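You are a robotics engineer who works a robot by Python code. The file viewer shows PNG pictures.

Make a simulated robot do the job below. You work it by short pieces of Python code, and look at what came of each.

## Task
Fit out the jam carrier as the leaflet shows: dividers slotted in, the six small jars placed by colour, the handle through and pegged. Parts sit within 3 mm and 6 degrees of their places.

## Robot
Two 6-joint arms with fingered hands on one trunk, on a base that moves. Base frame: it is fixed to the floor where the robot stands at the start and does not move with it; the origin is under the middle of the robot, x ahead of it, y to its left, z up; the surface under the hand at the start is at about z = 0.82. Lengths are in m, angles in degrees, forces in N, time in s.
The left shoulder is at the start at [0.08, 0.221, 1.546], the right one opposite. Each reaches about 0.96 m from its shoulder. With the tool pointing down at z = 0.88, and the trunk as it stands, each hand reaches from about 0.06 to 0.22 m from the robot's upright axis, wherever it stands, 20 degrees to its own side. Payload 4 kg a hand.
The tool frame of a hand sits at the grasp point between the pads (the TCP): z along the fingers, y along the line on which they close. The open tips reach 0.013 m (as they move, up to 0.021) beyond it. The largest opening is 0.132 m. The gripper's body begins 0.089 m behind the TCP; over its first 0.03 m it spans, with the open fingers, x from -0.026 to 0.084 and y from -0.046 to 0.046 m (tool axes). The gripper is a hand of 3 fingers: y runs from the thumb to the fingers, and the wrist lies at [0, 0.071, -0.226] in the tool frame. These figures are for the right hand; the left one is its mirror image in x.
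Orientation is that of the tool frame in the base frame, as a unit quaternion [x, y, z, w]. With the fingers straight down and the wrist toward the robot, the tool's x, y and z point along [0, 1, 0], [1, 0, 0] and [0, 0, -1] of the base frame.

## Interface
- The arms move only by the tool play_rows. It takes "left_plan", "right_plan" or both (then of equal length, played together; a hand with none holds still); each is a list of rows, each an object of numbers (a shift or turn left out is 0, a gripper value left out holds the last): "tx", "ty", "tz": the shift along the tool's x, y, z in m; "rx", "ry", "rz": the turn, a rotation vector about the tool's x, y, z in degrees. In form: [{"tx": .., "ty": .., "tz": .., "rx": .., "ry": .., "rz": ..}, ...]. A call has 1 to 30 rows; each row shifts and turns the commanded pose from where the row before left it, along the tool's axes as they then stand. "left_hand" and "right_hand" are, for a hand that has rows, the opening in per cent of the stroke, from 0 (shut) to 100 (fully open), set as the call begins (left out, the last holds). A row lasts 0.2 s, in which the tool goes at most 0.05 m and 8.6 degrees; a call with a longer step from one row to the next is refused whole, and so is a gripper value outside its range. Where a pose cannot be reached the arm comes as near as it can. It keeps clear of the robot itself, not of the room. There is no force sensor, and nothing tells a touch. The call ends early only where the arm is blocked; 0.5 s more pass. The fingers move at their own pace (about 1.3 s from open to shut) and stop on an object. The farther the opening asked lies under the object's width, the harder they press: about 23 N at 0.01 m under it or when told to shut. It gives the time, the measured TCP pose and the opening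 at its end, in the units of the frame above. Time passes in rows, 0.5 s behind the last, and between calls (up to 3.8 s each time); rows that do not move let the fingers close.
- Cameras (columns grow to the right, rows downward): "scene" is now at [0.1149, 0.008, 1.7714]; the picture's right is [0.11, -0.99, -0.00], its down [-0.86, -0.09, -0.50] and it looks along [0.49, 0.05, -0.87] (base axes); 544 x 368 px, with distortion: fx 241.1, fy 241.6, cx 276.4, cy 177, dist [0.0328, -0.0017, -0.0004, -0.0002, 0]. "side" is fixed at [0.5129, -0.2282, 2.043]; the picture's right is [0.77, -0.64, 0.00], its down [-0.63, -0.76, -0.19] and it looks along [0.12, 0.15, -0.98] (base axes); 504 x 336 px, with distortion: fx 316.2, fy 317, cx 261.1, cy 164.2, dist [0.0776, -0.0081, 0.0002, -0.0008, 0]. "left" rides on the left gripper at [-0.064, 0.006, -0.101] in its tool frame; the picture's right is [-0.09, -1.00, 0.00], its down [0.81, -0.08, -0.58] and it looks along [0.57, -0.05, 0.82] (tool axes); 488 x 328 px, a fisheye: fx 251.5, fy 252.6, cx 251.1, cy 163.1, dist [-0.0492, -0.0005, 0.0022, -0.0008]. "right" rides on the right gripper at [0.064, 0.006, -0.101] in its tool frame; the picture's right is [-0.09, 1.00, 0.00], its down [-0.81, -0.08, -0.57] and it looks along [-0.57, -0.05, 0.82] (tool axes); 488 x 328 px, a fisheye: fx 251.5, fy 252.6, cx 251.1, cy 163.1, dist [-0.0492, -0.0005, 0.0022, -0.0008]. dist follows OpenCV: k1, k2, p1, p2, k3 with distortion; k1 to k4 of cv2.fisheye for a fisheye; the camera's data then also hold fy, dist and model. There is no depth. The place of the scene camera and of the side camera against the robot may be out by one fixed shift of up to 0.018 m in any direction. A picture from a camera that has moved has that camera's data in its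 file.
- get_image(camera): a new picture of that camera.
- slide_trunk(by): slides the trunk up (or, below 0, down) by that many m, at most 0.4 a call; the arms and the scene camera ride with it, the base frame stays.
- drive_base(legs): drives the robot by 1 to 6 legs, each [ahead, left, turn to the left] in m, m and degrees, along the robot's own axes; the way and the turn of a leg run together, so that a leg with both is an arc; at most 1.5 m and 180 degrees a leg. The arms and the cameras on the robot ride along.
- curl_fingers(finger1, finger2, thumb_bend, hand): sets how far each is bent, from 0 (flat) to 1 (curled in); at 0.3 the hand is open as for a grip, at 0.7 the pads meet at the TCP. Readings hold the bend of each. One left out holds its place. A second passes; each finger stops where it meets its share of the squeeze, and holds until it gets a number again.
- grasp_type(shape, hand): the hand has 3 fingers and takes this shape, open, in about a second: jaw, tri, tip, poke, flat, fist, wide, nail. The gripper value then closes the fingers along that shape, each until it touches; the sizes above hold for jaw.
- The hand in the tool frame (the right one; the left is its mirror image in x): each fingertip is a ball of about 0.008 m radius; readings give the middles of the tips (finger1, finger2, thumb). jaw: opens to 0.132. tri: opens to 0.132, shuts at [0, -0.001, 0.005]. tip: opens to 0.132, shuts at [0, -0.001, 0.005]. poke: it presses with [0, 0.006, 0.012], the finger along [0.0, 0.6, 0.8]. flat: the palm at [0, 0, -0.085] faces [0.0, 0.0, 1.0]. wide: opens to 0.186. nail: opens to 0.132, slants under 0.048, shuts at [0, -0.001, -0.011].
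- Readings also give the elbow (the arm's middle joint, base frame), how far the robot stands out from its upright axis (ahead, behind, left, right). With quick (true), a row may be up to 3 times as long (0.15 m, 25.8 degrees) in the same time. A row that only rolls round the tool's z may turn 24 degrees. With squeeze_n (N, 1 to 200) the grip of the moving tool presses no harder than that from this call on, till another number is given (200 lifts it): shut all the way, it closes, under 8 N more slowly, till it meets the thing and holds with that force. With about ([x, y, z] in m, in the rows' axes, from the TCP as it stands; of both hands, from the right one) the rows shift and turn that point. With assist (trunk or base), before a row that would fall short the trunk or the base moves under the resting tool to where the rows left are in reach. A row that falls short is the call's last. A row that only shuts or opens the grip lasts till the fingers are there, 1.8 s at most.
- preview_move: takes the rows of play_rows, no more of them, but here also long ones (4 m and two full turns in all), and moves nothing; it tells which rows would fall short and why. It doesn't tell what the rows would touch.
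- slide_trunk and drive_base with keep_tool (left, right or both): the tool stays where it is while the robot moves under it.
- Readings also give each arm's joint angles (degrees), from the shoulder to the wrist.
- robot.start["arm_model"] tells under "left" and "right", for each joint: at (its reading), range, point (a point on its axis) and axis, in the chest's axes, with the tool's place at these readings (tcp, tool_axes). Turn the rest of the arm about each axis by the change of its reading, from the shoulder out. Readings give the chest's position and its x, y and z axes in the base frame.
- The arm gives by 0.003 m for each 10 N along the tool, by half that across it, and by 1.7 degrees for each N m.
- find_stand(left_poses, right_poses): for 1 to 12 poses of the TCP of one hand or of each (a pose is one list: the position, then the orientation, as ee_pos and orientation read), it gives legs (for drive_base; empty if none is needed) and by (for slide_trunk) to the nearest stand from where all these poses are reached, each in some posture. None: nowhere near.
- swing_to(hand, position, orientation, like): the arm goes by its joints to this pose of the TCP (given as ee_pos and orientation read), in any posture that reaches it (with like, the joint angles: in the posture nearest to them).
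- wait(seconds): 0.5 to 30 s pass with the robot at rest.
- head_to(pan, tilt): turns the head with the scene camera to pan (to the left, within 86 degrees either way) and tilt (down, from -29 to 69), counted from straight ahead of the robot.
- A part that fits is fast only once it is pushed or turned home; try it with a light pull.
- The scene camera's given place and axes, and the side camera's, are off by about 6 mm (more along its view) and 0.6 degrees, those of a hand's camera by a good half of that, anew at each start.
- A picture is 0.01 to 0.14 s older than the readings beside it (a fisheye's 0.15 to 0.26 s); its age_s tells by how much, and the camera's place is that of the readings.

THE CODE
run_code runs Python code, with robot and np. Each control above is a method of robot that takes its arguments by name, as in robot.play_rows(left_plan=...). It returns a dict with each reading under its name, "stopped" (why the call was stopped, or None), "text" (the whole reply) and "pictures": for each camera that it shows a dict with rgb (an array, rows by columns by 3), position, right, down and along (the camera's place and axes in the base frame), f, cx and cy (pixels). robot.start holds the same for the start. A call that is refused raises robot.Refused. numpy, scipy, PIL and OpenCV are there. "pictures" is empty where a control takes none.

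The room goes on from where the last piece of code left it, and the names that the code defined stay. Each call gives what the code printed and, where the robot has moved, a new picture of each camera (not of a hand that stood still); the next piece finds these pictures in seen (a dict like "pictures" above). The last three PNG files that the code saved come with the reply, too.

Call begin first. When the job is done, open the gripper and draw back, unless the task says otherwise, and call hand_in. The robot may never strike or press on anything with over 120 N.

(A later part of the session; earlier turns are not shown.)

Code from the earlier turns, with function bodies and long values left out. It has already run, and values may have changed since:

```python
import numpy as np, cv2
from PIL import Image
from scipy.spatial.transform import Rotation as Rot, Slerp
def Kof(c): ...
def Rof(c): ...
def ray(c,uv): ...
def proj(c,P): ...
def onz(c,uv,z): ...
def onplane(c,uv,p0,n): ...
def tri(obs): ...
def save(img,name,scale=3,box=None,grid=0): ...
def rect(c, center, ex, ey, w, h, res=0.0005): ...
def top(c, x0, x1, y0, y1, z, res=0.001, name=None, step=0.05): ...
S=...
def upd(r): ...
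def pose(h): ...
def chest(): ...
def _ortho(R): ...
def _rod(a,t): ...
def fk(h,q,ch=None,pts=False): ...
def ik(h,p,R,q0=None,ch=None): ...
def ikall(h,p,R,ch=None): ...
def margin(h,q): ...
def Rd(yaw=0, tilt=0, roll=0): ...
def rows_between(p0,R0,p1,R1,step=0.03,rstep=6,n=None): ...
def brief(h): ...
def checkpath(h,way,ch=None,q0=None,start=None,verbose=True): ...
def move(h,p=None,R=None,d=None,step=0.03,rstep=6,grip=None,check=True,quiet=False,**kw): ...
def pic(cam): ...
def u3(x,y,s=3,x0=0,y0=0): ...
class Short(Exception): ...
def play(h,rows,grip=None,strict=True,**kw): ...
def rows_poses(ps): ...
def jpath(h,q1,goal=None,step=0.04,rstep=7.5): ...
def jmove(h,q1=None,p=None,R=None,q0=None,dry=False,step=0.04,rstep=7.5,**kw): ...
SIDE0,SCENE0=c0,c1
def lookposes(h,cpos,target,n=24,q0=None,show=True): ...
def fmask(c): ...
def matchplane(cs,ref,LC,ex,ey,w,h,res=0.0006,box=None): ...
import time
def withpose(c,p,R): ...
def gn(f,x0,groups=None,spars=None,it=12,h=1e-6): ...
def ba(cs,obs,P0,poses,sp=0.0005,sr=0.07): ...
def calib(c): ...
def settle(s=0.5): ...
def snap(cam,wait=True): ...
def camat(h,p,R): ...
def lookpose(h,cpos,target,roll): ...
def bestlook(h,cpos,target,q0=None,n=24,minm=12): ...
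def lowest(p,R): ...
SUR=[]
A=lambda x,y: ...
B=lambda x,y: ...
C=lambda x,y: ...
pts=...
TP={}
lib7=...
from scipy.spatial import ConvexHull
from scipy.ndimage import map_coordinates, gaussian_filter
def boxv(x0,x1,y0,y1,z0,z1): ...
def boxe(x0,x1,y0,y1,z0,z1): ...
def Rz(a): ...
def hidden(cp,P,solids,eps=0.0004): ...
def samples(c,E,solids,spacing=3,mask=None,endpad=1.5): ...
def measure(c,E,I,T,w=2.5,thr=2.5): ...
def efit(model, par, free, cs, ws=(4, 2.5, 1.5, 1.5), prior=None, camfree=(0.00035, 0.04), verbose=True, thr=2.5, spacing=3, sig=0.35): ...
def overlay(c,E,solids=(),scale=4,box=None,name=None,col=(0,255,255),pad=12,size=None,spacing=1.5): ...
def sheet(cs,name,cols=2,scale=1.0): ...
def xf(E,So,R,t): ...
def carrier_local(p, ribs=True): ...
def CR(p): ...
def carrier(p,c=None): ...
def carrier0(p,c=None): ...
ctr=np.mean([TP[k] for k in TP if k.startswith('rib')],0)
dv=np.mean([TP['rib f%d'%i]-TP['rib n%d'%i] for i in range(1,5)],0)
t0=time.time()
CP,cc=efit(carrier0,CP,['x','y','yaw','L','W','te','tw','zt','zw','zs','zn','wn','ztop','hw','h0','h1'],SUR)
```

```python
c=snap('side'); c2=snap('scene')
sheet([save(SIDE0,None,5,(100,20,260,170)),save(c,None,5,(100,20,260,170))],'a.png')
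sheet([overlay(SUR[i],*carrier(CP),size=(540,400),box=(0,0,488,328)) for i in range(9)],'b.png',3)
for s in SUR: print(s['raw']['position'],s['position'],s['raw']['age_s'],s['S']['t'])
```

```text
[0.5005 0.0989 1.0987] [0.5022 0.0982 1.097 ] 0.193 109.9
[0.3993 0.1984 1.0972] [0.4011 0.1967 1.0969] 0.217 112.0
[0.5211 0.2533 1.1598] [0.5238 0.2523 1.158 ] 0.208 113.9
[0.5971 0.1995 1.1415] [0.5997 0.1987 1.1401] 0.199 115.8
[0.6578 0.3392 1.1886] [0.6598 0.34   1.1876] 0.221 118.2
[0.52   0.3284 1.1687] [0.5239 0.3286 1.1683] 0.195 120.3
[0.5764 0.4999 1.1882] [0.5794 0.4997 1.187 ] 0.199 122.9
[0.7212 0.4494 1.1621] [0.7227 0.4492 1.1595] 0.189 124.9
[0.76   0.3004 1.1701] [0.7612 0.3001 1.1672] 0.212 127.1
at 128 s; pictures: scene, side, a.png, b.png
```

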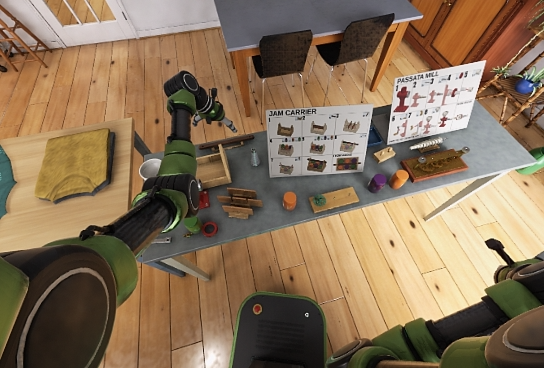

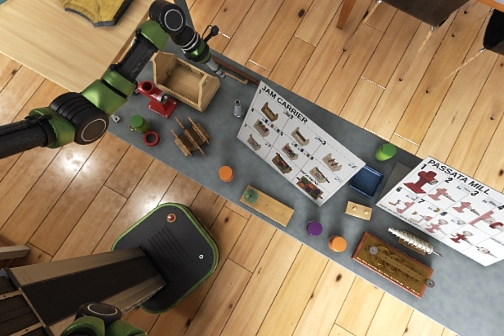

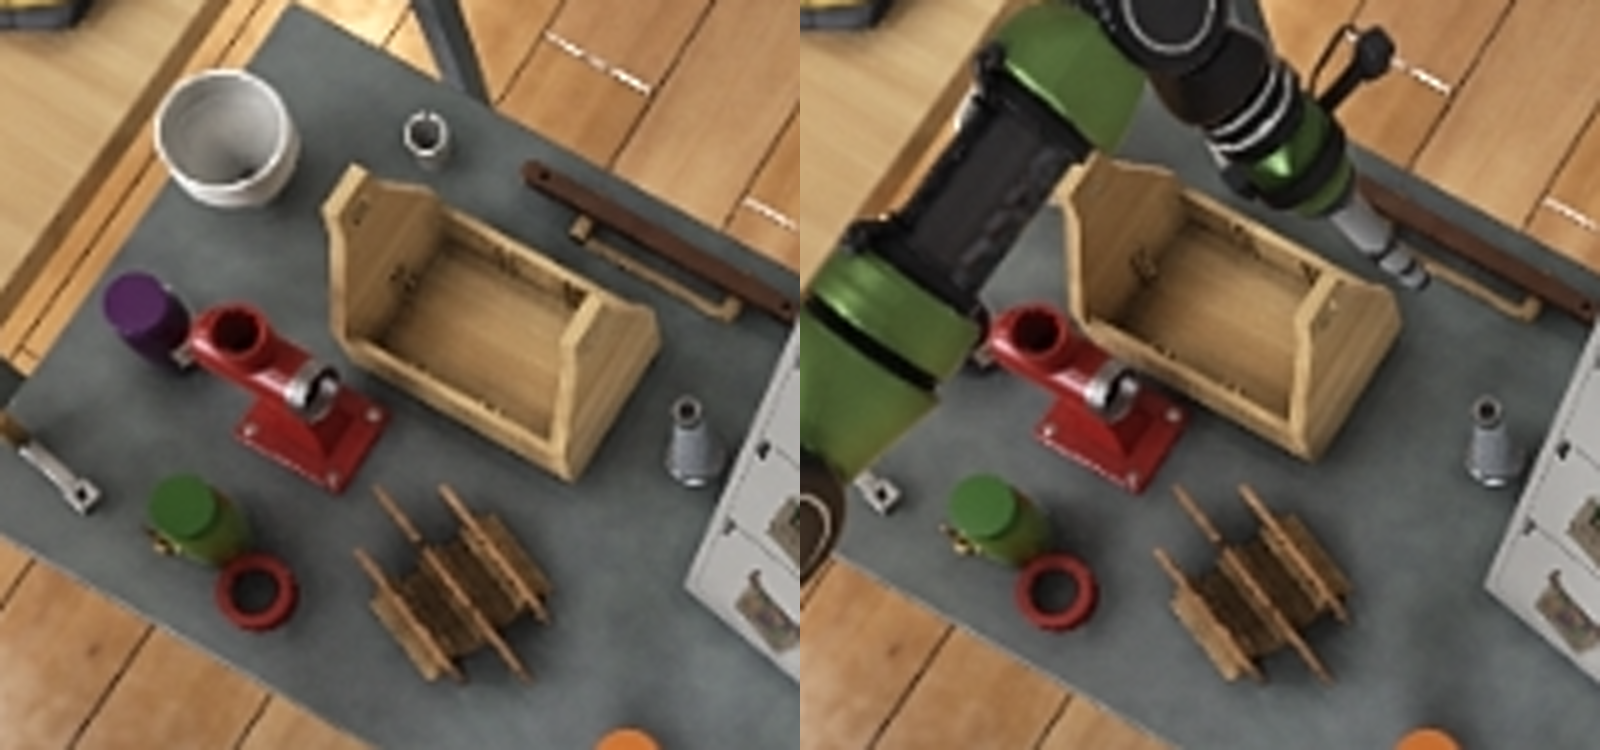

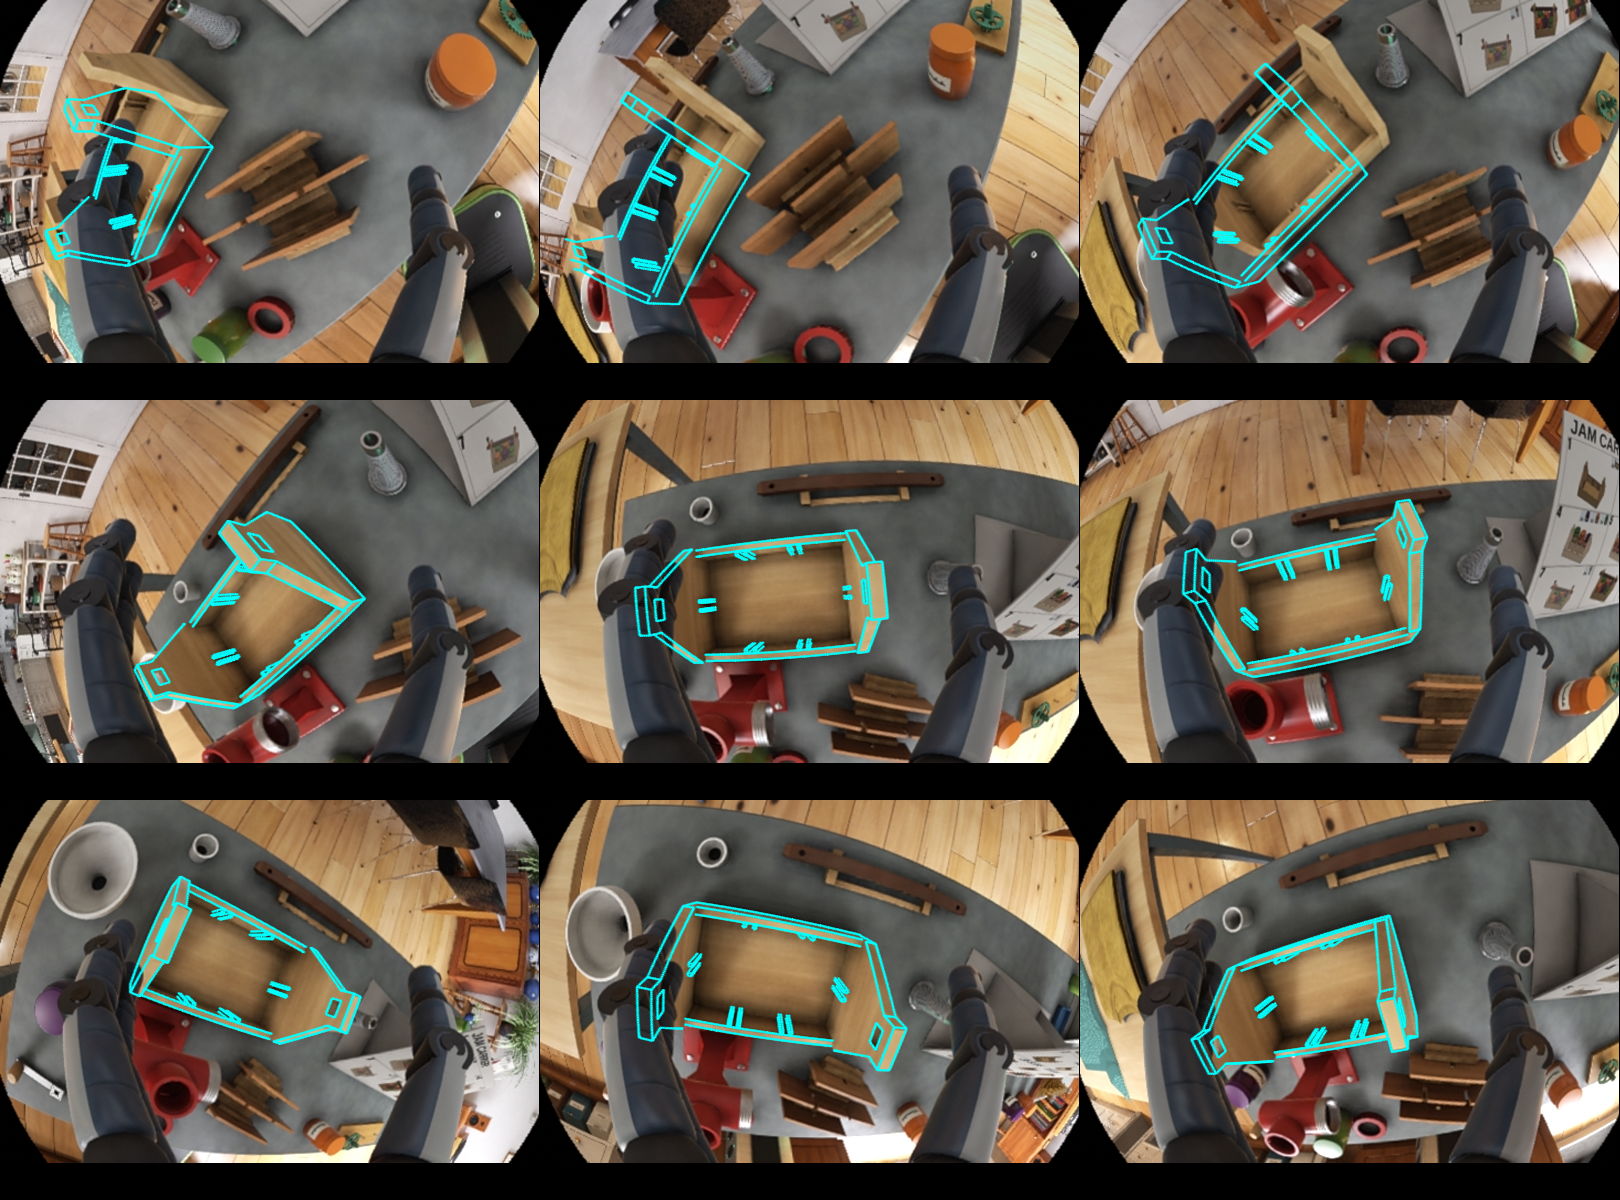

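```python
P1=dict(CP); P1['x']+=0.028; P1['y']-=0.039
P1,cc1=efit(carrier0,P1,['x','y','yaw'],SUR[:3],ws=(7,4,2.5,1.5))
print('shift',CP['x']-P1['x'],CP['y']-P1['y'],np.hypot(CP['x']-P1['x'],CP['y']-P1['y']),CP['yaw']-P1['yaw'])
sheet([overlay(cc1[i],*carrier(P1),size=(540,400)) for i in range(3)],'a.png',3)
qa=np.array(SUR[2]['S']['left_joint angles']); qb=np.array(SUR[3]['S']['left_joint angles'])
E,So=carrier0(P1); pts=np.vstack([a+(b-a)*np.linspace(0,1,20)[:,None] for a,b in E])
for s in np.linspace(0,1,5):
    p,R=fk('left',qa+(qb-qa)*s); tips=p+np.array([[.012,.074,.005],[-.012,.074,.005],[0,-.075,.004]])@R.T
    print(p.round(3),[round(float(np.linalg.norm(pts-t,axis=1).min()),3) for t in tips])
CP,cc=efit(carrier0,CP,['x','y','yaw','L','W','te','tw','zt','zw','zs','zn','wn','ztop','hw','h0','h1'],SUR[3:],ws=(2,1.5))
CP,cc=efit(carrier,CP,['x','y','yaw','g','rt','rd','zf','zr','px'],SUR[3:],ws=(1.5,1.2))
```

```text
n 775 med px 0.11 x=0.6633(0.0003) y=0.3478(0.0002) yaw=20.33(0.06)
shift -0.02527713835087475 0.04281868805443878 0.04972297024427042 0.3866955951350519
[0.553 0.264 1.047] [0.118, 0.132, 0.167]
[0.57  0.263 1.04 ] [0.116, 0.12, 0.148]
[0.587 0.261 1.036] [0.116, 0.11, 0.13]
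[0.605 0.258 1.037] [0.109, 0.105, 0.112]
[0.624 0.253 1.041] [0.107, 0.106, 0.095]
n 2037 med px 0.13 x=0.6379(0.0002) y=0.3906(0.0002) yaw=20.73(0.03) L=0.0916(0.0001) W=0.0604(0.0001) te=0.0120(0.0001) tw=0.0079(0.0001) zt=0.8254(0.0008) zw=0.8737(0.0005) zs=0.8840(0.0005) zn=0.9678(0.0006) wn=0.0207(0.0002) ztop=0.9884(0.0003) hw=0.0096(0.0003) h0=0.9591(0.0005) h1=0.9742(0.0005)
n 2841 med px 0.17 x=0.6379(0.0002) y=0.3906(0.0002) yaw=20.72(0.03) g=0.0030(0.0001) rt=0.0041(0.0002) rd=0.0050(0.0001) zf=0.7581(0.5430) zr=0.8747(0.0006) px=0.0315(0.0001)
at 128 s; pictures: a.png
```

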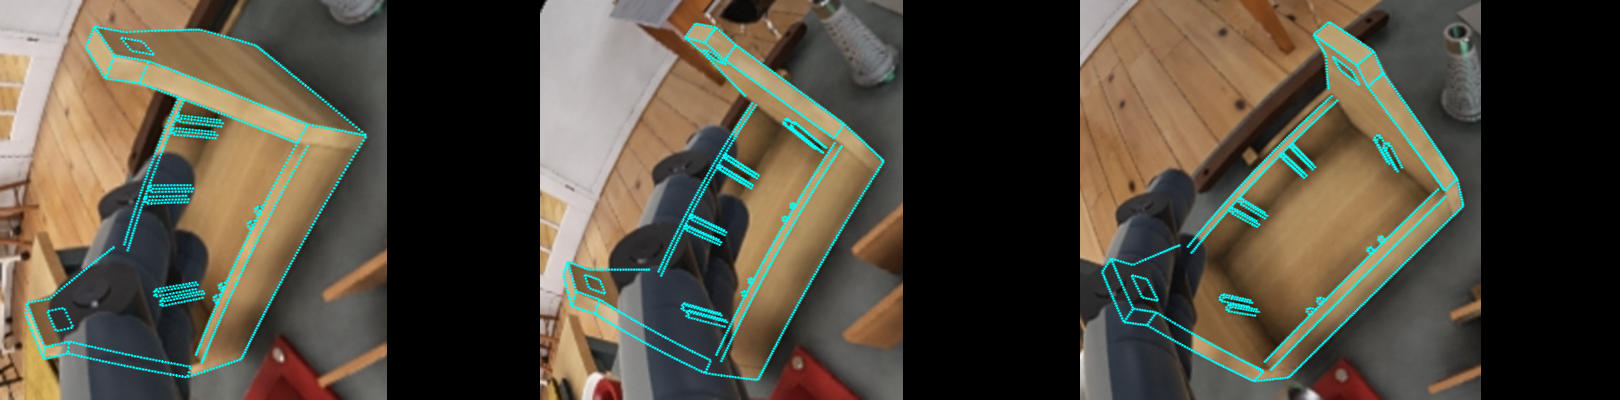

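```python
CP.update(zf=0.832,g=0.0038,rt=0.003); CP_orig=dict(P1)
save(SUR[0],'a.png',7,(175,105,345,255),10)
save(SUR[1],'b.png',7,(170,95,340,255),10)
save(SUR[2],'c.png',7,(250,135,390,270),10)
```

```text
at 128 s; pictures: a.png, b.png, c.png
```

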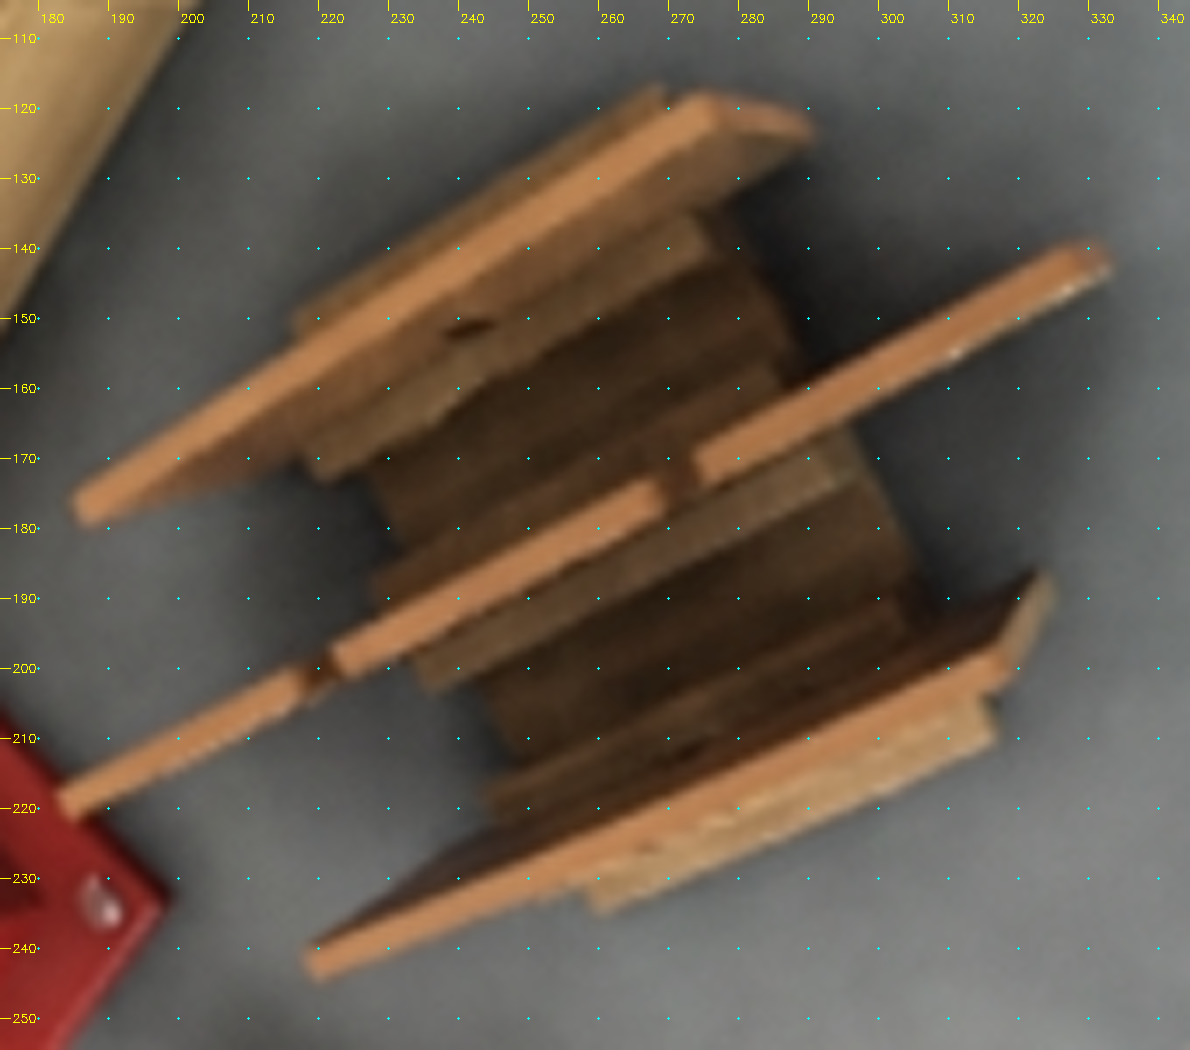

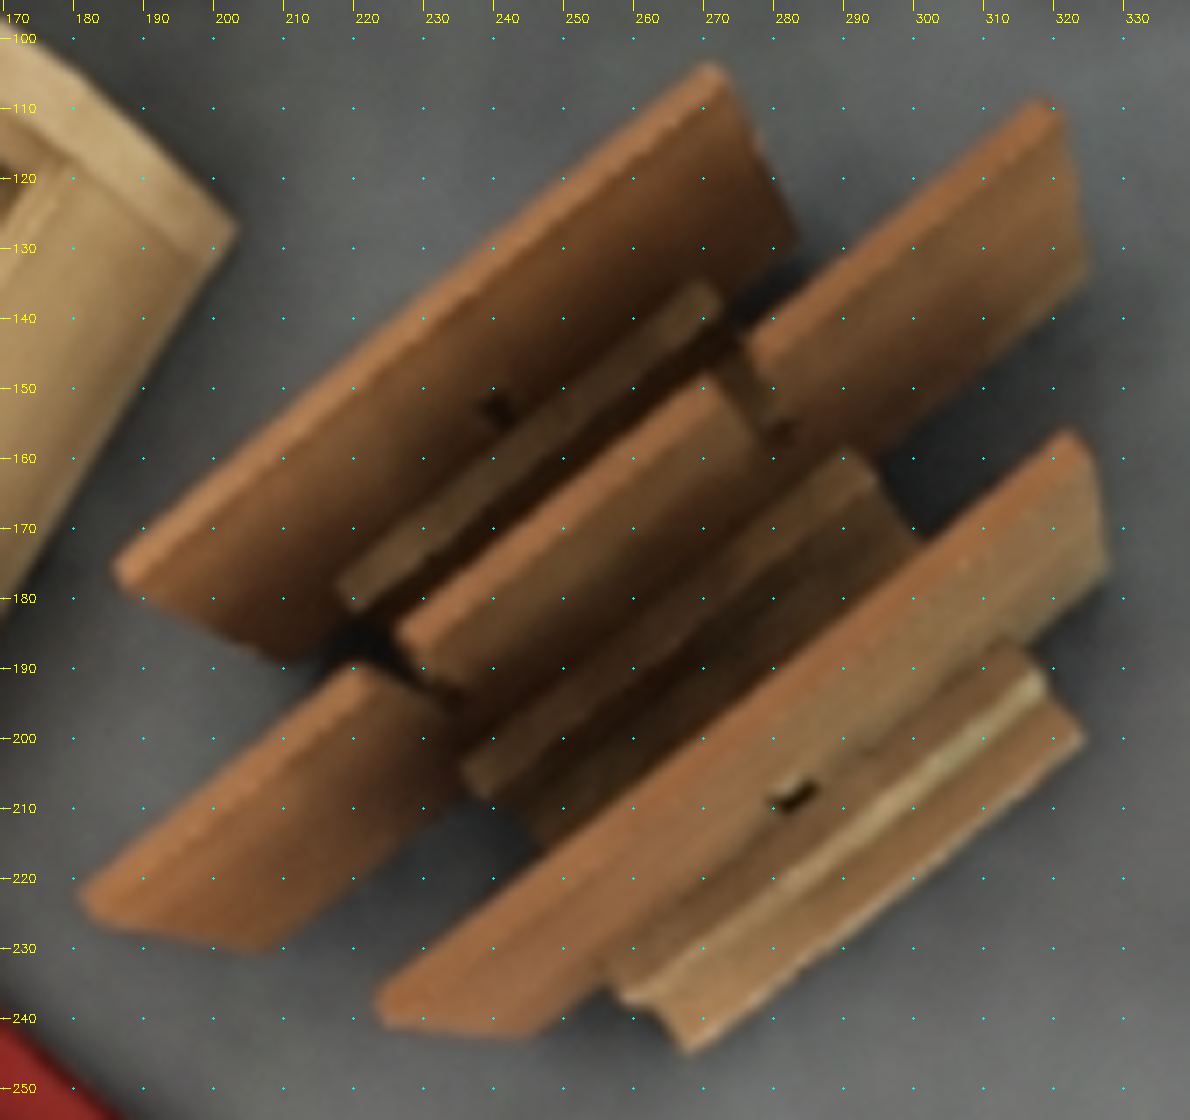

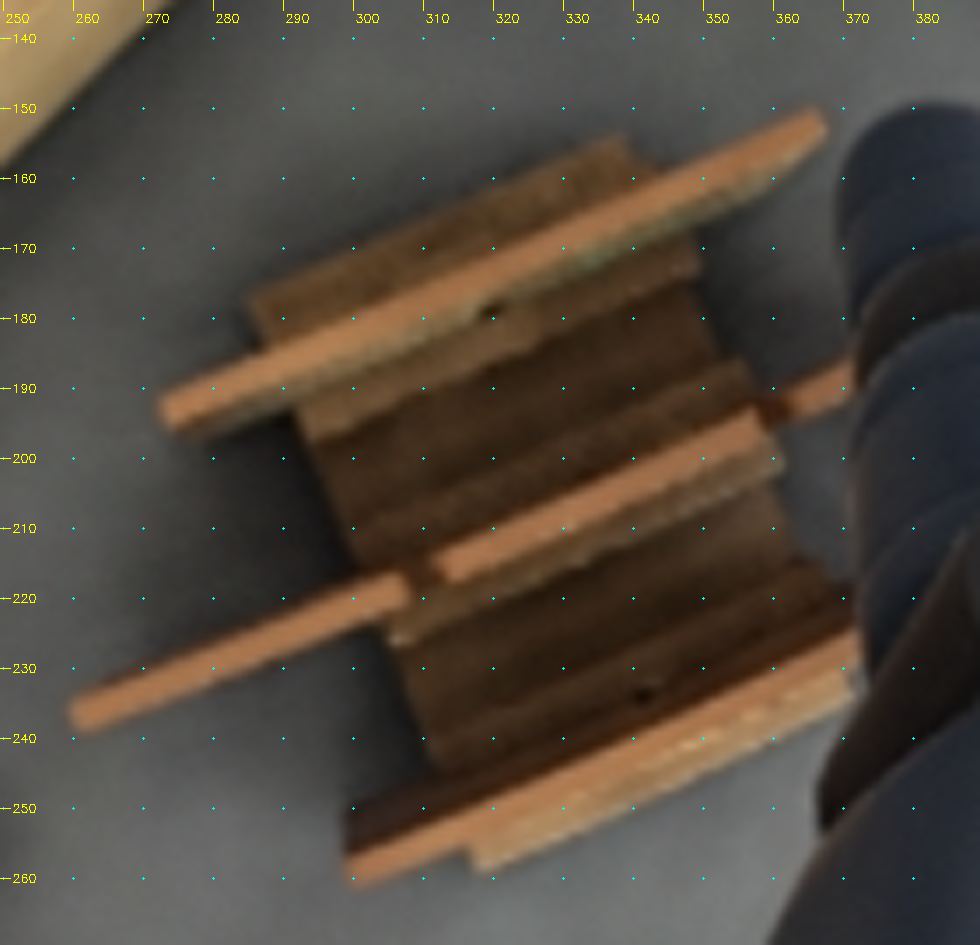

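```python
A=lambda x,y:(SUR[0],u3(x,y,7,175,105)); B=lambda x,y:(SUR[1],u3(x,y,7,170,95)); C=lambda x,y:(SUR[2],u3(x,y,7,250,135))
pts={'far L':[A(78,511),B(119,575),C(164,414)],'far R':[A(712,107),B(716,70),C(823,120)],'long L':[A(63,808),B(86,905),C(73,717)],'long R':[A(1090,256),B(1046,106)],
'near L':[A(311,967),B(380,1008),C(347,873)],'near R':[A(1003,665),B(1075,437)],'far R bot':[A(812,137),B(800,240)],'near R bot':[A(1055,596),B(1109,570)],'rack corner top':[A(998,741),B(1047,695)]}
for k,v in pts.items():
    P_,e=tri(v); TP[k]=P_; print(k,P_,np.round(e,1))
lib8=r'''
def div_local(p,kind):
    # x along the board, y thickness, z up from its lower edge
    l,t,h,nw=p['l'],p['t'],p['h'],p.get('nw',0.004); A=np.array; nd=p.get('nd',h/2)
    if kind=='long':
        px=p.get('px',0.0315)
        poly=[(-l,0),(l,0),(l,h),(px+nw,h),(px+nw,h-nd),(px-nw,h-nd),(px-nw,h),(-px+nw,h),(-px+nw,h-nd),(-px-nw,h-nd),(-px-nw,h),(-l,h)]
        So=[boxv(-l,l,-t,t,0,h-nd),boxv(-l,-px-nw,-t,t,0,h),boxv(-px+nw,px-nw,-t,t,0,h),boxv(px+nw,l,-t,t,0,h)]
    else:
        poly=[(-l,0),(-nw,0),(-nw,nd),(nw,nd),(nw,0),(l,0),(l,h),(-l,h)]
        So=[boxv(-l,l,-t,t,nd,h),boxv(-l,-nw,-t,t,0,h),boxv(nw,l,-t,t,0,h)]
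    E=[]
    for i,a in enumerate(poly):
        b=poly[(i+1)%len(poly)]
        for y in(-t,t): E.append((A([a[0],y,a[1]]),A([b[0],y,b[1]])))
        E.append((A([a[0],-t,a[1]]),A([a[0],t,a[1]])))
    return E,So
def objR(p): return Rz(p['yaw']-90)@Rot.from_euler('xy',[p.get('r_x',0),p.get('r_y',0)],degrees=True).as_matrix()
def divm(kind,extra=()):
    def m(p,c=None):
        R=objR(p); E,So=xf(*div_local(p,kind),R,np.array([p['x'],p['y'],p['z']])-R@[0,0,p['h']])   # x,y,z = middle of the top edge
        return E,So+list(extra)
    return m
'''
open('lib8.py','w').write(lib8); exec(lib8)
DV={}
for k in('far','long','near'):
    a,b=TP[k+' L'],TP[k+' R']; m=(a+b)/2; d=b-a
    DV[k]=dict(x=m[0],y=m[1],z=m[2],yaw=np.degrees(np.arctan2(d[1],d[0]))+90,l=np.linalg.norm(d)/2,t=0.003,h=0.045,nw=0.004,nd=0.022,r_x=0,r_y=0,px=0.0315)
print(DV)
```

```text
far L [0.5521 0.2691 0.8799] [0.5 0.5 0.3]
far R [0.5489 0.1498 0.8801] [0.2 0.4 0.4]
long L [0.5129 0.3017 0.8798] [0.4 0.6 0.7]
long R [0.5087 0.1186 0.877 ] [1.  0.9]
near L [0.472  0.2714 0.8795] [0.4 0.6 0.6]
near R [0.4688 0.1523 0.881 ] [0.2 0.2]
far R bot [0.5475 0.1508 0.8251] [0.7 0.6]
near R bot [0.4659 0.1526 0.8271] [0.7 0.7]
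rack corner top [0.4533 0.1717 0.8368] [2.2 2.3]
{'far': {'x': np.float64(0.550523392108223), 'y': np.float64(0.2094545002933062), 'z': np.float64(0.8800157183802446), 'yaw': np.float64(-1.5124460240301687), 'l': np.float64(0.05971592159727733), 't': 0.003, 'h': 0.045, 'nw': 0.004, 'nd': 0.022, 'r_x': 0, 'r_y': 0, 'px': 0.0315}, 'long': {'x': np.float64(0.5107685392059833), 'y': np.float64(0.21016517755806616), 'z': np.float64(0.8784153476036615), 'yaw': np.float64(-1.3057559331362683), 'l': np.float64(0.09157951416693738), 't': 0.003, 'h': 0.045, 'nw': 0.004, 'nd': 0.022, 'r_x': 0, 'r_y': 0, 'px': 0.0315}, 'near': {'x': np.float64(0.4703773672652197), 'y': np.float64(0.21180659123989803), 'z': np.float64(0.8802574150591129), 'yaw': np.float64(-1.5628609139808844), 'l': np.float64(0.05958135346093626), 't': 0.003, 'h': 0.045, 'nw': 0.004, 'nd': 0.022, 'r_x': 0, 'r_y': 0, 'px': 0.0315}}
at 128 s; pictures: none, as the robot has not moved
```

```python
for k in DV: DV[k].update(h=0.05,nd=0.025,z=0.8795)
def rackm(p,c=None):
    E=[];So=[]
    for k in('far','long','near'):
        q={a:p.get(a+'_'+k,p.get(a)) for a in('x','y','z','yaw','l','t','h','nw','nd','r_x','r_y','px')}
        e,s=divm('long' if k=='long' else 'cross')(q); E+=e; So+=s
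    R=Rz(p['yaw_long']-90); So.append(boxv(-0.039,0.039,-0.058,0.058,0.82,0.846)@R.T+[p['x_long'],p['y_long'],0])
    return E,So
RK=dict(t=0.003,h=0.05,nw=0.004,nd=0.025,px=0.0315,z=0.8795,r_y=0,l=0.0595,l_long=0.091)
for k in DV:
    for a in('x','y','yaw','r_x'): RK[a+'_'+k]=DV[k][a]
fr=[a+'_'+k for k in DV for a in('x','y','yaw','r_x')]+['t','h','z','l','l_long','nw']
RK,cc=efit(rackm,RK,fr,SUR[:4]+[SUR[5],SUR[6],SUR[8]],ws=(2.5,1.5,1.2))
sheet([overlay(cc[i],*rackm(RK),size=(780,640)) for i in range(2)],'a.png',2)
# table height from texture agreement
for z in np.arange(0.816,0.829,0.002):
    a=[cv2.cvtColor(rect(c,[0.60,0.12,z],[0,-1,0],[-1,0,0],0.10,0.08,0.001),cv2.COLOR_RGB2GRAY).astype(float) for c in (SUR[0],SUR[1],SUR[2])]
    a=[gaussian_filter(i,1.2)-gaussian_filter(i,6) for i in a]
    print(round(z,3),[round(np.corrcoef(a[i][8:-8,8:-8].ravel(),a[j][8:-8,8:-8].ravel())[0,1],3) for i,j in((0,1),(0,2),(1,2))])
```

```text
n 1447 med px 0.11 x_far=0.5504(0.0002) y_far=0.2098(0.0003) yaw_far=-1.59(0.08) r_x_far=0.29(0.21) x_long=0.5104(0.0002) y_long=0.2107(0.0002) yaw_long=-1.57(0.05) r_x_long=0.09(0.15) x_near=0.4703(0.0002) y_near=0.2119(0.0002) yaw_near=-1.54(0.09) r_x_near=0.10(0.21) t=0.0026(0.0000) h=0.0540(0.0004) z=0.8802(0.0004) l=0.0595(0.0002) l_long=0.0911(0.0002) nw=0.0033(0.0002)
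0.816 [np.float64(0.193), np.float64(0.591), np.float64(0.159)]
0.818 [np.float64(0.204), np.float64(0.678), np.float64(0.184)]
0.82 [np.float64(0.206), np.float64(0.738), np.float64(0.206)]
0.822 [np.float64(0.203), np.float64(0.762), np.float64(0.207)]
0.824 [np.float64(0.191), np.float64(0.742), np.float64(0.208)]
0.826 [np.float64(0.17), np.float64(0.701), np.float64(0.195)]
0.828 [np.float64(0.154), np.float64(0.637), np.float64(0.189)]
at 128 s; pictures: a.png
```

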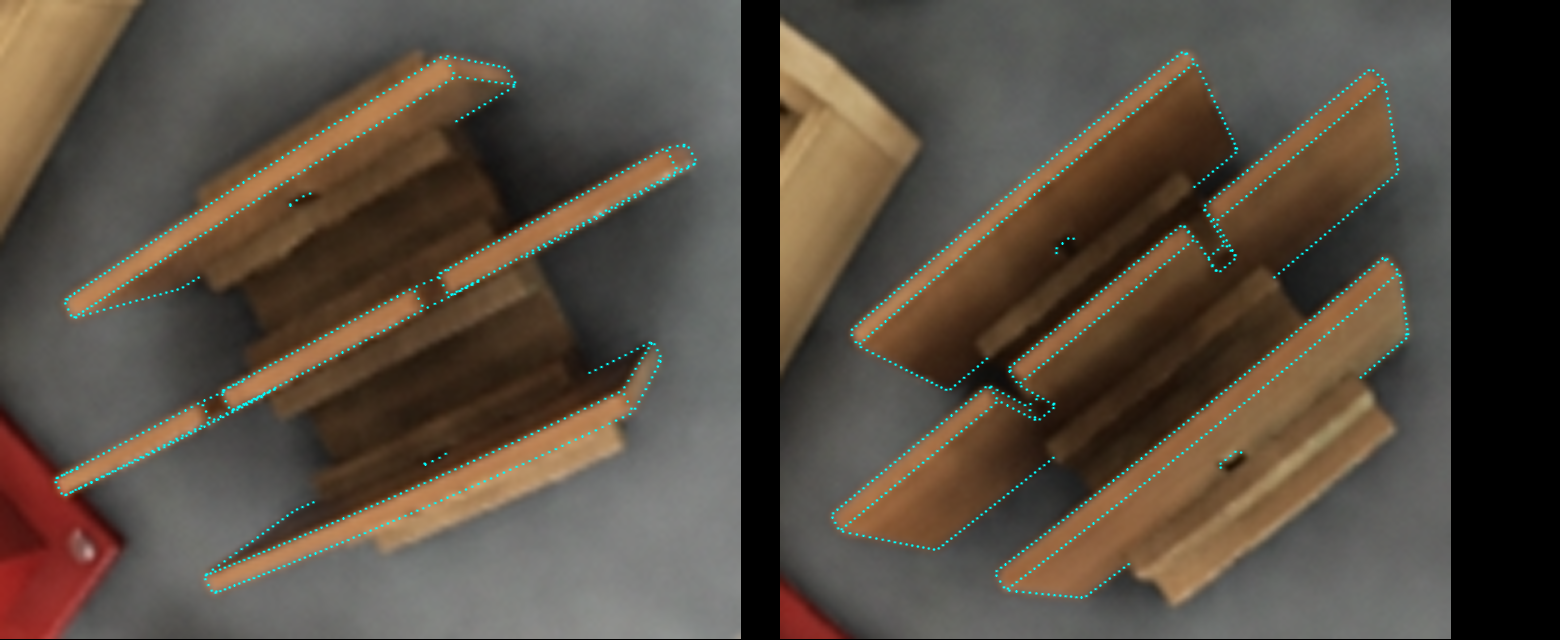

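```python
def chat(x,y,hd,z=1.546): return np.array([x,y,z]),Rz(hd)
ch=chat(0,0,0)
for yaw in (0,30,60,90,130,160,-30,-60,-90,-130,-160):
    print('yaw',yaw)
    for dz in (0.76,0.71,0.66,0.61,0.56,0.51,0.46):
        s=''
        q0=[0,30,0,50,np.sign(yaw)*30,-90,yaw*0.8]
        for r in np.arange(0.2,0.85,0.05):
            q,e=ik('left',np.array([0.074+r,0.221,1.546-dz]),Rd(yaw),q0,ch)
            s+=' %3d'%margin('left',q) if e<1 else '   .'
        print('  dz %.2f'%dz,s)
    if yaw==160: break
print('r       ',' '.join('%3d'%(r*100) for r in np.arange(0.2,0.85,0.05)))
```

```text
yaw 0
  dz 0.76    6   6   7  10  18   .   .   .   .   .   .   .   .
  dz 0.71    .   .   .   .   3  11   .   .   .   .   .   .   .
  dz 0.66    .   .   .   .   .   .   9   .   .   .   .   .   .
  dz 0.61    .   .   .   .   .   .   .   .   .   .   .   .   .
  dz 0.56    .   .   .   .   .   .   .   .   .   .   .   .   .
  dz 0.51    .   .   .   .   .   .   .   .   .   .   .   .   .
  dz 0.46    .   .   .   .   .   .   .   .   .   .   .   .   .
yaw 30
  dz 0.76    9   8  10  12  19   .   .   .   .   .   .   .   .
  dz 0.71    0   0   0   2   5  13   .   .   .   .   .   .   .
  dz 0.66    .   .   .   .   .   0   9   .   .   .   .   .   .
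  dz 0.61    .   .   .   .   .   .   .   .   .   .   .   .   .
  dz 0.56    .   .   .   .   .   .   .   .   .   .   .   .   .
  dz 0.51    .   .   .   .   .   .   .   .   4   .   .   .   .
  dz 0.46    .   .   .   .   .   .   .   .   .   .   .   .   .
yaw 60
  dz 0.76   17  17  18  20  24   .   .   .   .   .   .   .   .
  dz 0.71    9   9  10  12  14  19   .   .   .   .   .   .   .
  dz 0.66    2   2   3   4   6   9  15   .   .   .   .   .   .
  dz 0.61    .   .   .   .   .   2   6  14   .   .   .   .   .
  dz 0.56    .   .   .   .   .   .   .   4  13   .   .   .   .
  dz 0.51    .   .   .   .   .   .   .   .   5   .   .   .   .
  dz 0.46    .   .   .   .   .   .   .   .   .   .   .   .   .
yaw 90
  dz 0.76   30  31  32  34  37  36   .   .   .   .   .   .   .
  dz 0.71   24  24  25  27  29  32  37   .   .   .   .   .   .
  dz 0.66   17  18  19  20  21  24  28  34   .   .   .   .   .
  dz 0.61   11  12  12  13  15  17  20  25  23   .   .   .   .
  dz 0.56    5   5   6   7   9  11  14  18  24   .   .   .   .
  dz 0.51    .   .   0   1   2   5   8  11  17  27   .   .   .
  dz 0.46    .   .   .   .   .   .   2   6  11  18   .   .   .
yaw 130
  dz 0.76   39  46  53  59  61  52  35   .   .   .   .   .   .
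  dz 0.71   36  43  50  53  54  55  54  36   .   .   .   .   .
  dz 0.66   33  38  44  46  47  48  51  54  32   .   .   .   .
  dz 0.61   25  29  34  39  40  41  43  47  50  19   .   .   .
  dz 0.56   16  21  26  32  33  34  36  40  44  42   .   .   .
  dz 0.51    8  13  19  25  26  28  30  33  37  43  23   .   .
  dz 0.46    1   6  12  18  19  21  23  26  31  36  39   .   .
yaw 160
  dz 0.76   36  41  37  35  34  34  37  10   .   .   .   .   .
  dz 0.71   32  35  31  29  28  27  28  31  10   .   .   .   .
  dz 0.66   29  30  27  24  23  23  23  24  27   .   .   .   .
  dz 0.61   23  26  23  21  20  20  20  20  22  25   .   .   .
  dz 0.56   14  18  20  18  17  17  17  17  18  20  22   .   .
  dz 0.51    6  10  16  16  15  14  14  15  16  17  20   .   .
  dz 0.46    .   3   9  13  12  12  12  13  14  15  17   .   .
r         20  25  30  35  40  44  49  54  59  64  70  74  79
at 128 s; pictures: none, as the robot has not moved
```

```python
pH=np.array([0.52,-0.12,1.17]); RH=Rd(0,85)
jmove('right',p=pH,R=RH,q0=[0,0,0,120,0,-80,0],dry=True)
tg=pH+RH@[0,0,-0.06]
L=lookposes('left',tg+[0,0.25,0.0],tg,n=12)
```

```text
q1 [-24. -20.   0. 129. -18. -68.  24.] rows 15
    [ 0.297 -0.552  1.176] [ 0.52 -0.74 -0.42]
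    [ 0.351 -0.523  1.173] [ 0.6  -0.7  -0.39]
    [ 0.401 -0.484  1.171] [ 0.69 -0.63 -0.35]
    [ 0.446 -0.434  1.17 ] [ 0.77 -0.56 -0.31]
    [ 0.482 -0.376  1.169] [ 0.85 -0.46 -0.26]
    [ 0.509 -0.309  1.169] [ 0.91 -0.35 -0.21]
    [ 0.523 -0.236  1.169] [ 0.96 -0.22 -0.16]
    [ 0.525 -0.159  1.17 ] [ 0.99 -0.08 -0.11]
    [ 0.52 -0.12  1.17] [ 1.   -0.   -0.09]
0 120.0 [0.455 0.01  1.172] z [-0.5  -0.82 -0.29] [  -3.   13.    0.  101.   44. -107. -120.] m 8
1 150.0 [0.458 0.01  1.17 ] z [-0.29 -0.82 -0.5 ] [  -3.    4.    0.  116.   39.  -89. -136.] m 26
2 180.0 [0.461 0.01  1.17 ] z [ 0.   -0.82 -0.58] [  -4.   -7.    0.  125.   42.  -65. -158.] m 14
3 210.0 [0.463 0.01  1.17 ] z [ 0.29 -0.82 -0.5 ] [  -5.  -17.    0.  125. -114.   40.  -20.] m 22
4 240.0 [0.465 0.01  1.173] z [ 0.5  -0.82 -0.29] [ -5. -21.   0. 116. 117. -42.  93.] m 31
5 270.0 [0.466 0.01  1.176] z [ 0.58 -0.82  0.  ] [ -5. -17.   0. 101. 138. -67.  54.] m 26
6 300.0 [0.465 0.01  1.178] z [ 0.5  -0.82  0.29] [ -4.  -7.   0.  84. 139. -96.  29.] m 19
at 128 s; pictures: none, as the robot has not moved
```

```python
pH=np.array([0.52,-0.20,1.2]); RH=Rd(0,85)
move('left',[0.66,0.30,1.15],Rd(88,0,-30) if False else None)
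tg=pH+RH@[0,0,-0.06]
pL,RL=lookpose('left',tg+[0,0.25,0.0],tg,150)
jmove('left',p=pL,R=RL,q0=[-3,4,0,116,39,-89,-136],dry=True)
```

```text
t 129.5 left p [0.6593 0.2975 1.1526] z [ 0.303  0.178 -0.936] yaw 88.1 open 0.1317 q [11.8, 28.2, 0.0, 93.1, 34.2, -110.3, 83.9]
    err mm [-0.7 -2.5  2.6] deg 0.24
q1 [ -15.    9.    0.  116.   33.  -87. -126.] rows 32
    [0.659 0.298 1.153] [ 0.3   0.18 -0.94]
    [0.701 0.235 1.173] [ 0.66  0.03 -0.75]
    [0.711 0.152 1.205] [ 0.83 -0.27 -0.49]
    [0.683 0.066 1.235] [ 0.74 -0.62 -0.26]
    [ 0.622 -0.006  1.249] [ 0.45 -0.88 -0.15]
    [ 0.546 -0.052  1.242] [ 0.08 -0.98 -0.2 ]
    [ 0.479 -0.069  1.215] [-0.22 -0.89 -0.39]
    [ 0.458 -0.07   1.201] [-0.29 -0.82 -0.5 ]
at 129 s; pictures: scene, left, side
```

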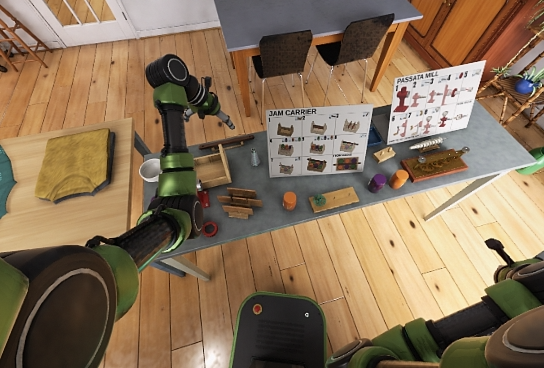

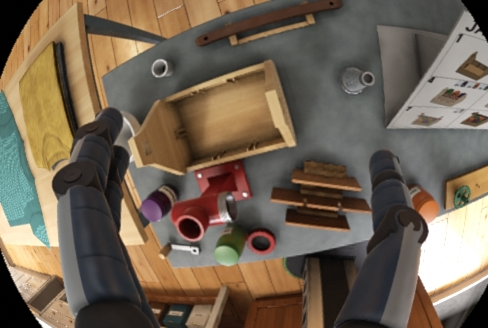

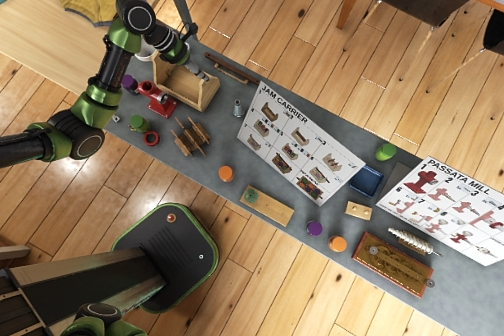

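```python
pL,RL=lookpose('left',tg+[0,0.28,0.0],tg,150)
jmove('left',p=pL,R=RL,q0=[-3,4,0,116,39,-89,-136])
jmove('right',p=pH,R=RH,q0=[0,0,0,120,0,-80,0])
def grip(h,pct,n=1,**kw):
    return play(h,[dict(tx=0)]*n,grip=pct,**kw)
def shape(h,s): return upd(robot.grasp_type(shape=s,hand=h))
HV=[]
def hview(lbl,ax='x'):
    c=snap('left'); p,R=pose('right')
    if ax=='x': a=rect(c,p+R@[0,0,-0.075],R[:,1],R[:,2],0.22,0.22,0.0005)
    else: a=rect(c,p+R@[0,0,-0.075],R[:,0],R[:,2],0.22,0.22,0.0005)
    a=np.ascontiguousarray(a)
    for y in np.arange(-0.1,0.101,0.02):
        for z in np.arange(-0.18,0.031,0.02): cv2.drawMarker(a,(int(220+y/0.0005),int(220+(z+0.075)/0.0005)),(255,0,0) if abs(y)<1e-6 and abs(z)<1e-6 else (0,255,255),cv2.MARKER_CROSS,5,1)
    cv2.putText(a,lbl,(5,20),0,.6,(255,255,0),2); print(lbl,S['right_opening'],S['right_bend'],S['right_fingertips']); HV.append((c,a,p,R)); return a
ims=[]
for pct in(100,55,42,12,0):
    grip('right',pct,6); ims.append(hview('jaw %d'%pct))
for sh in('tip','tri','nail'):
    shape('right',sh); grip('right',4,7); ims.append(hview(sh+' 4'))
sheet(ims,'a.png',4)
```

```text
t 137.1 left p [ 0.4585 -0.0404  1.2012] z [-0.29  -0.819 -0.495] yaw 176.6 open 0.1317 q [-10.6, 7.1, 0.0, 118.0, 35.8, -89.7, -128.3]
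t 140.1 right p [ 0.5215 -0.1996  1.1957] z [ 0.996 -0.007 -0.091] yaw 1.7 open 0.1319 q [-6.0, -22.1, 0.0, 135.9, -4.9, -69.3, 6.1]
jaw 100 0.1319 [0.3, 0.3, 0.3] [[0.0119, 0.0739, 0.0047], [-0.0117, 0.0742, 0.0051], [0.001, -0.0751, 0.0047]]
jaw 55 0.0728 [0.48, 0.48, 0.47] [[0.0122, 0.0439, 0.0049], [-0.0122, 0.0438, 0.0053], [-0.0006, -0.0446, 0.0045]]
jaw 42 0.0555 [0.53, 0.53, 0.53] [[0.0114, 0.0366, 0.005], [-0.0117, 0.0362, 0.0048], [0.0005, -0.0359, 0.0043]]
jaw 12 0.0152 [0.65, 0.65, 0.66] [[0.0126, 0.0162, 0.0054], [-0.0115, 0.0165, 0.0047], [-0.0001, -0.0171, 0.0035]]
jaw 0 0.0 [0.72, 0.72, 0.72] [[0.0125, 0.0024, 0.003], [-0.012, 0.0036, 0.004], [0.0, 0.0005, 0.0003]]
tip 4 0.0038 [0.68, 0.68, 0.69] [[0.0125, 0.0098, 0.0058], [-0.0117, 0.0102, 0.0046], [-0.0003, -0.0123, 0.004]]
tri 4 0.0049 [0.69, 0.69, 0.68] [[0.0128, 0.01, 0.0049], [-0.0119, 0.0102, 0.0051], [0.0007, -0.0119, 0.0038]]
nail 4 0.0052 [0.73, 0.73, 0.56] [[0.0118, 0.0102, -0.0112], [-0.012, 0.011, -0.0113], [0.0006, -0.0122, -0.0122]]
at 169 s; pictures: scene, right, left, side, a.png
```

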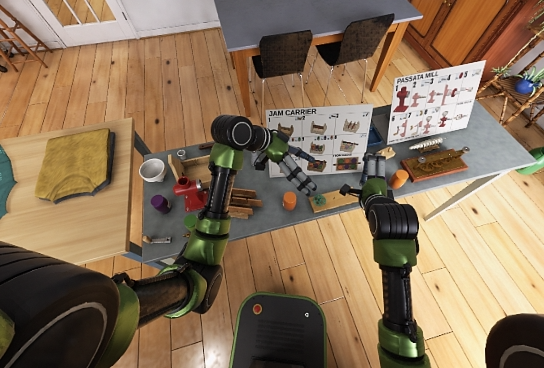

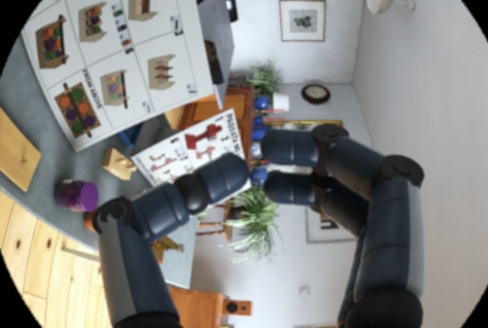

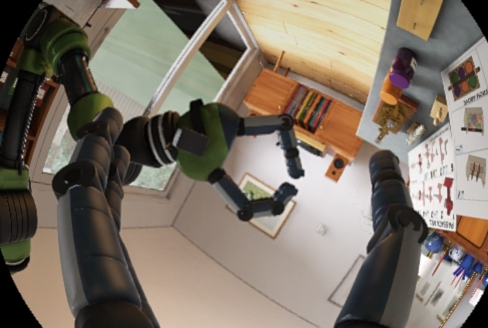

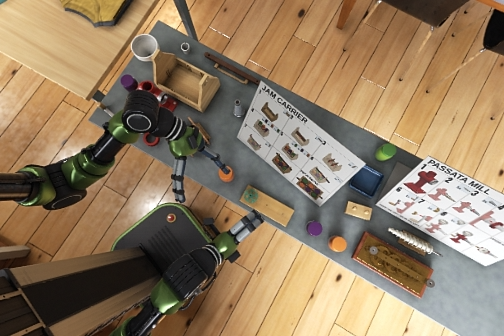

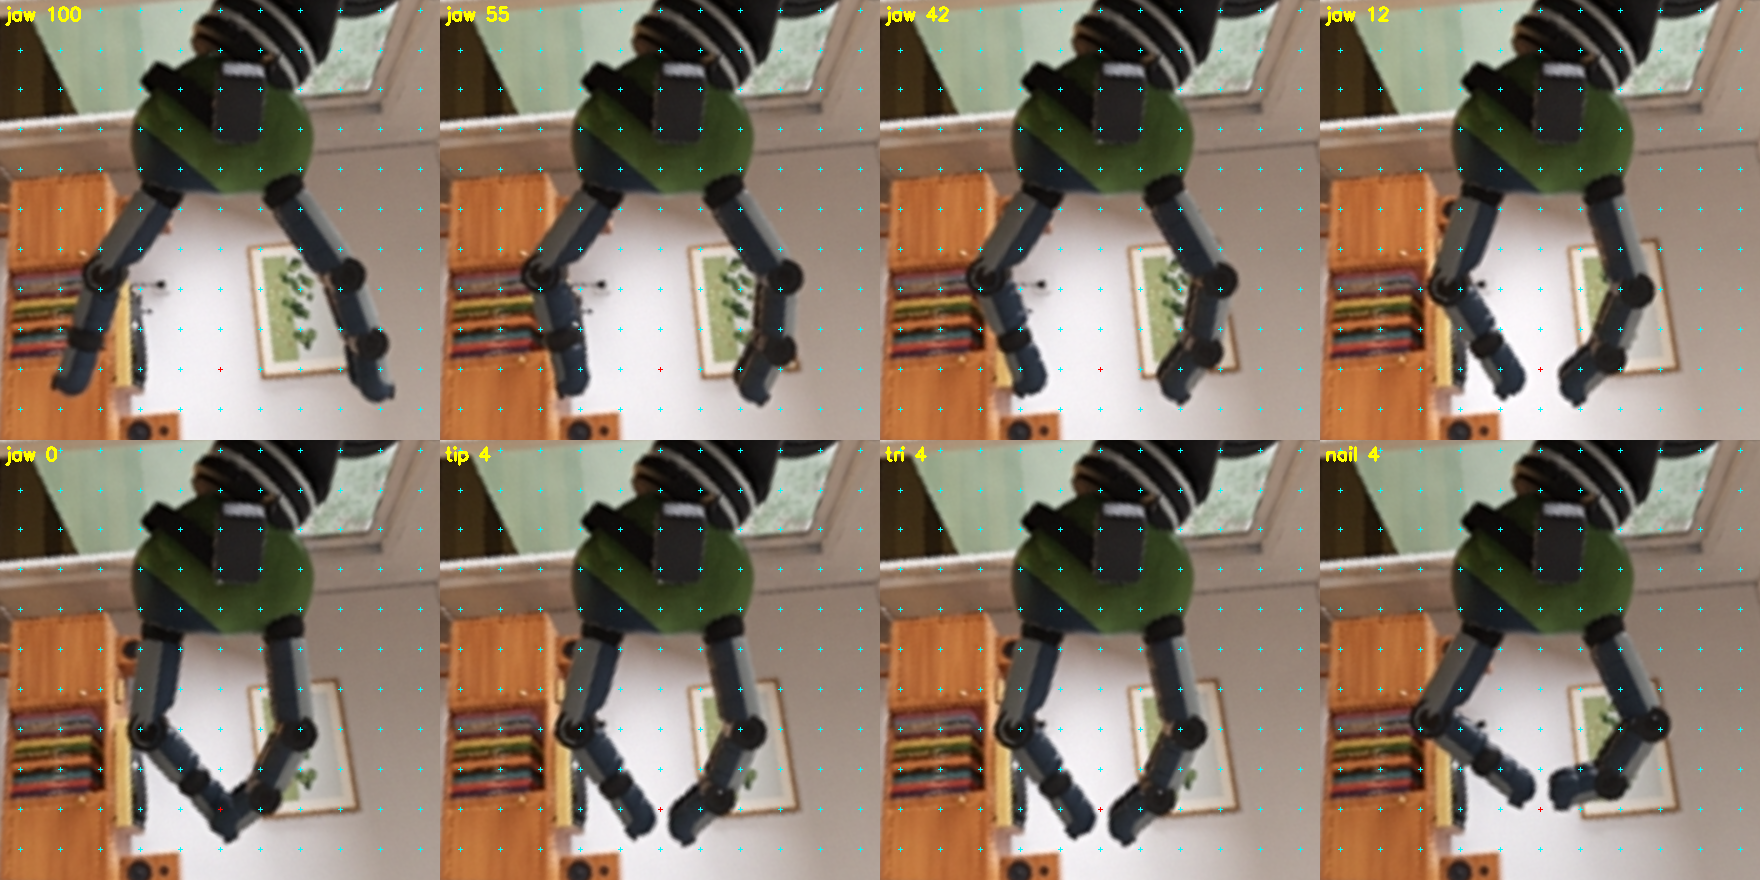

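```python
shape('right','jaw'); grip('right',4,7)
move('right',pH,RH@Rz(-90))
def hview2(lbl):
    c=snap('left'); p,R=pose('right')
    a=np.ascontiguousarray(rect(c,p+R@[0,0,-0.12],R[:,0],R[:,2],0.26,0.32,0.0004))
    for y in np.arange(-0.12,0.121,0.02):
        for z in np.arange(-0.26,0.031,0.02): cv2.drawMarker(a,(int(325+y/0.0004),int(400+(z+0.12)/0.0004)),(255,0,0) if abs(y)<1e-6 and abs(z)<1e-6 else (0,255,255),cv2.MARKER_CROSS,5,1)
    cv2.putText(a,lbl,(5,20),0,.6,(255,255,0),2); return a
a=hview2('jaw 4')
c,_,p,R=HV[3]
b=np.ascontiguousarray(rect(c,p+R@[0,0,-0.025],R[:,1],R[:,2],0.13,0.1,0.000125)[:800])
for y in np.arange(-0.06,0.061,0.01):
    for z in np.arange(-0.07,0.021,0.01): cv2.drawMarker(b,(int(520+y/0.000125),int(400+(z+0.025)/0.000125)),(255,0,0) if abs(y)<1e-6 and abs(z)<1e-6 else (0,255,255),cv2.MARKER_CROSS,7,1)
Image.fromarray(np.hstack([a[:799],b[:799]])).save('a.png')
```

```text
t 176.9 right p [ 0.5201 -0.1981  1.2   ] z [ 0.996  0.004 -0.086] yaw 90.2 open 0.0065 q [-23.5, -22.8, 0.0, 124.8, -80.0, -65.0, -18.3]
    err mm [0.1 1.9 0. ] deg 0.26
at 177 s; pictures: scene, right, side, a.png
```

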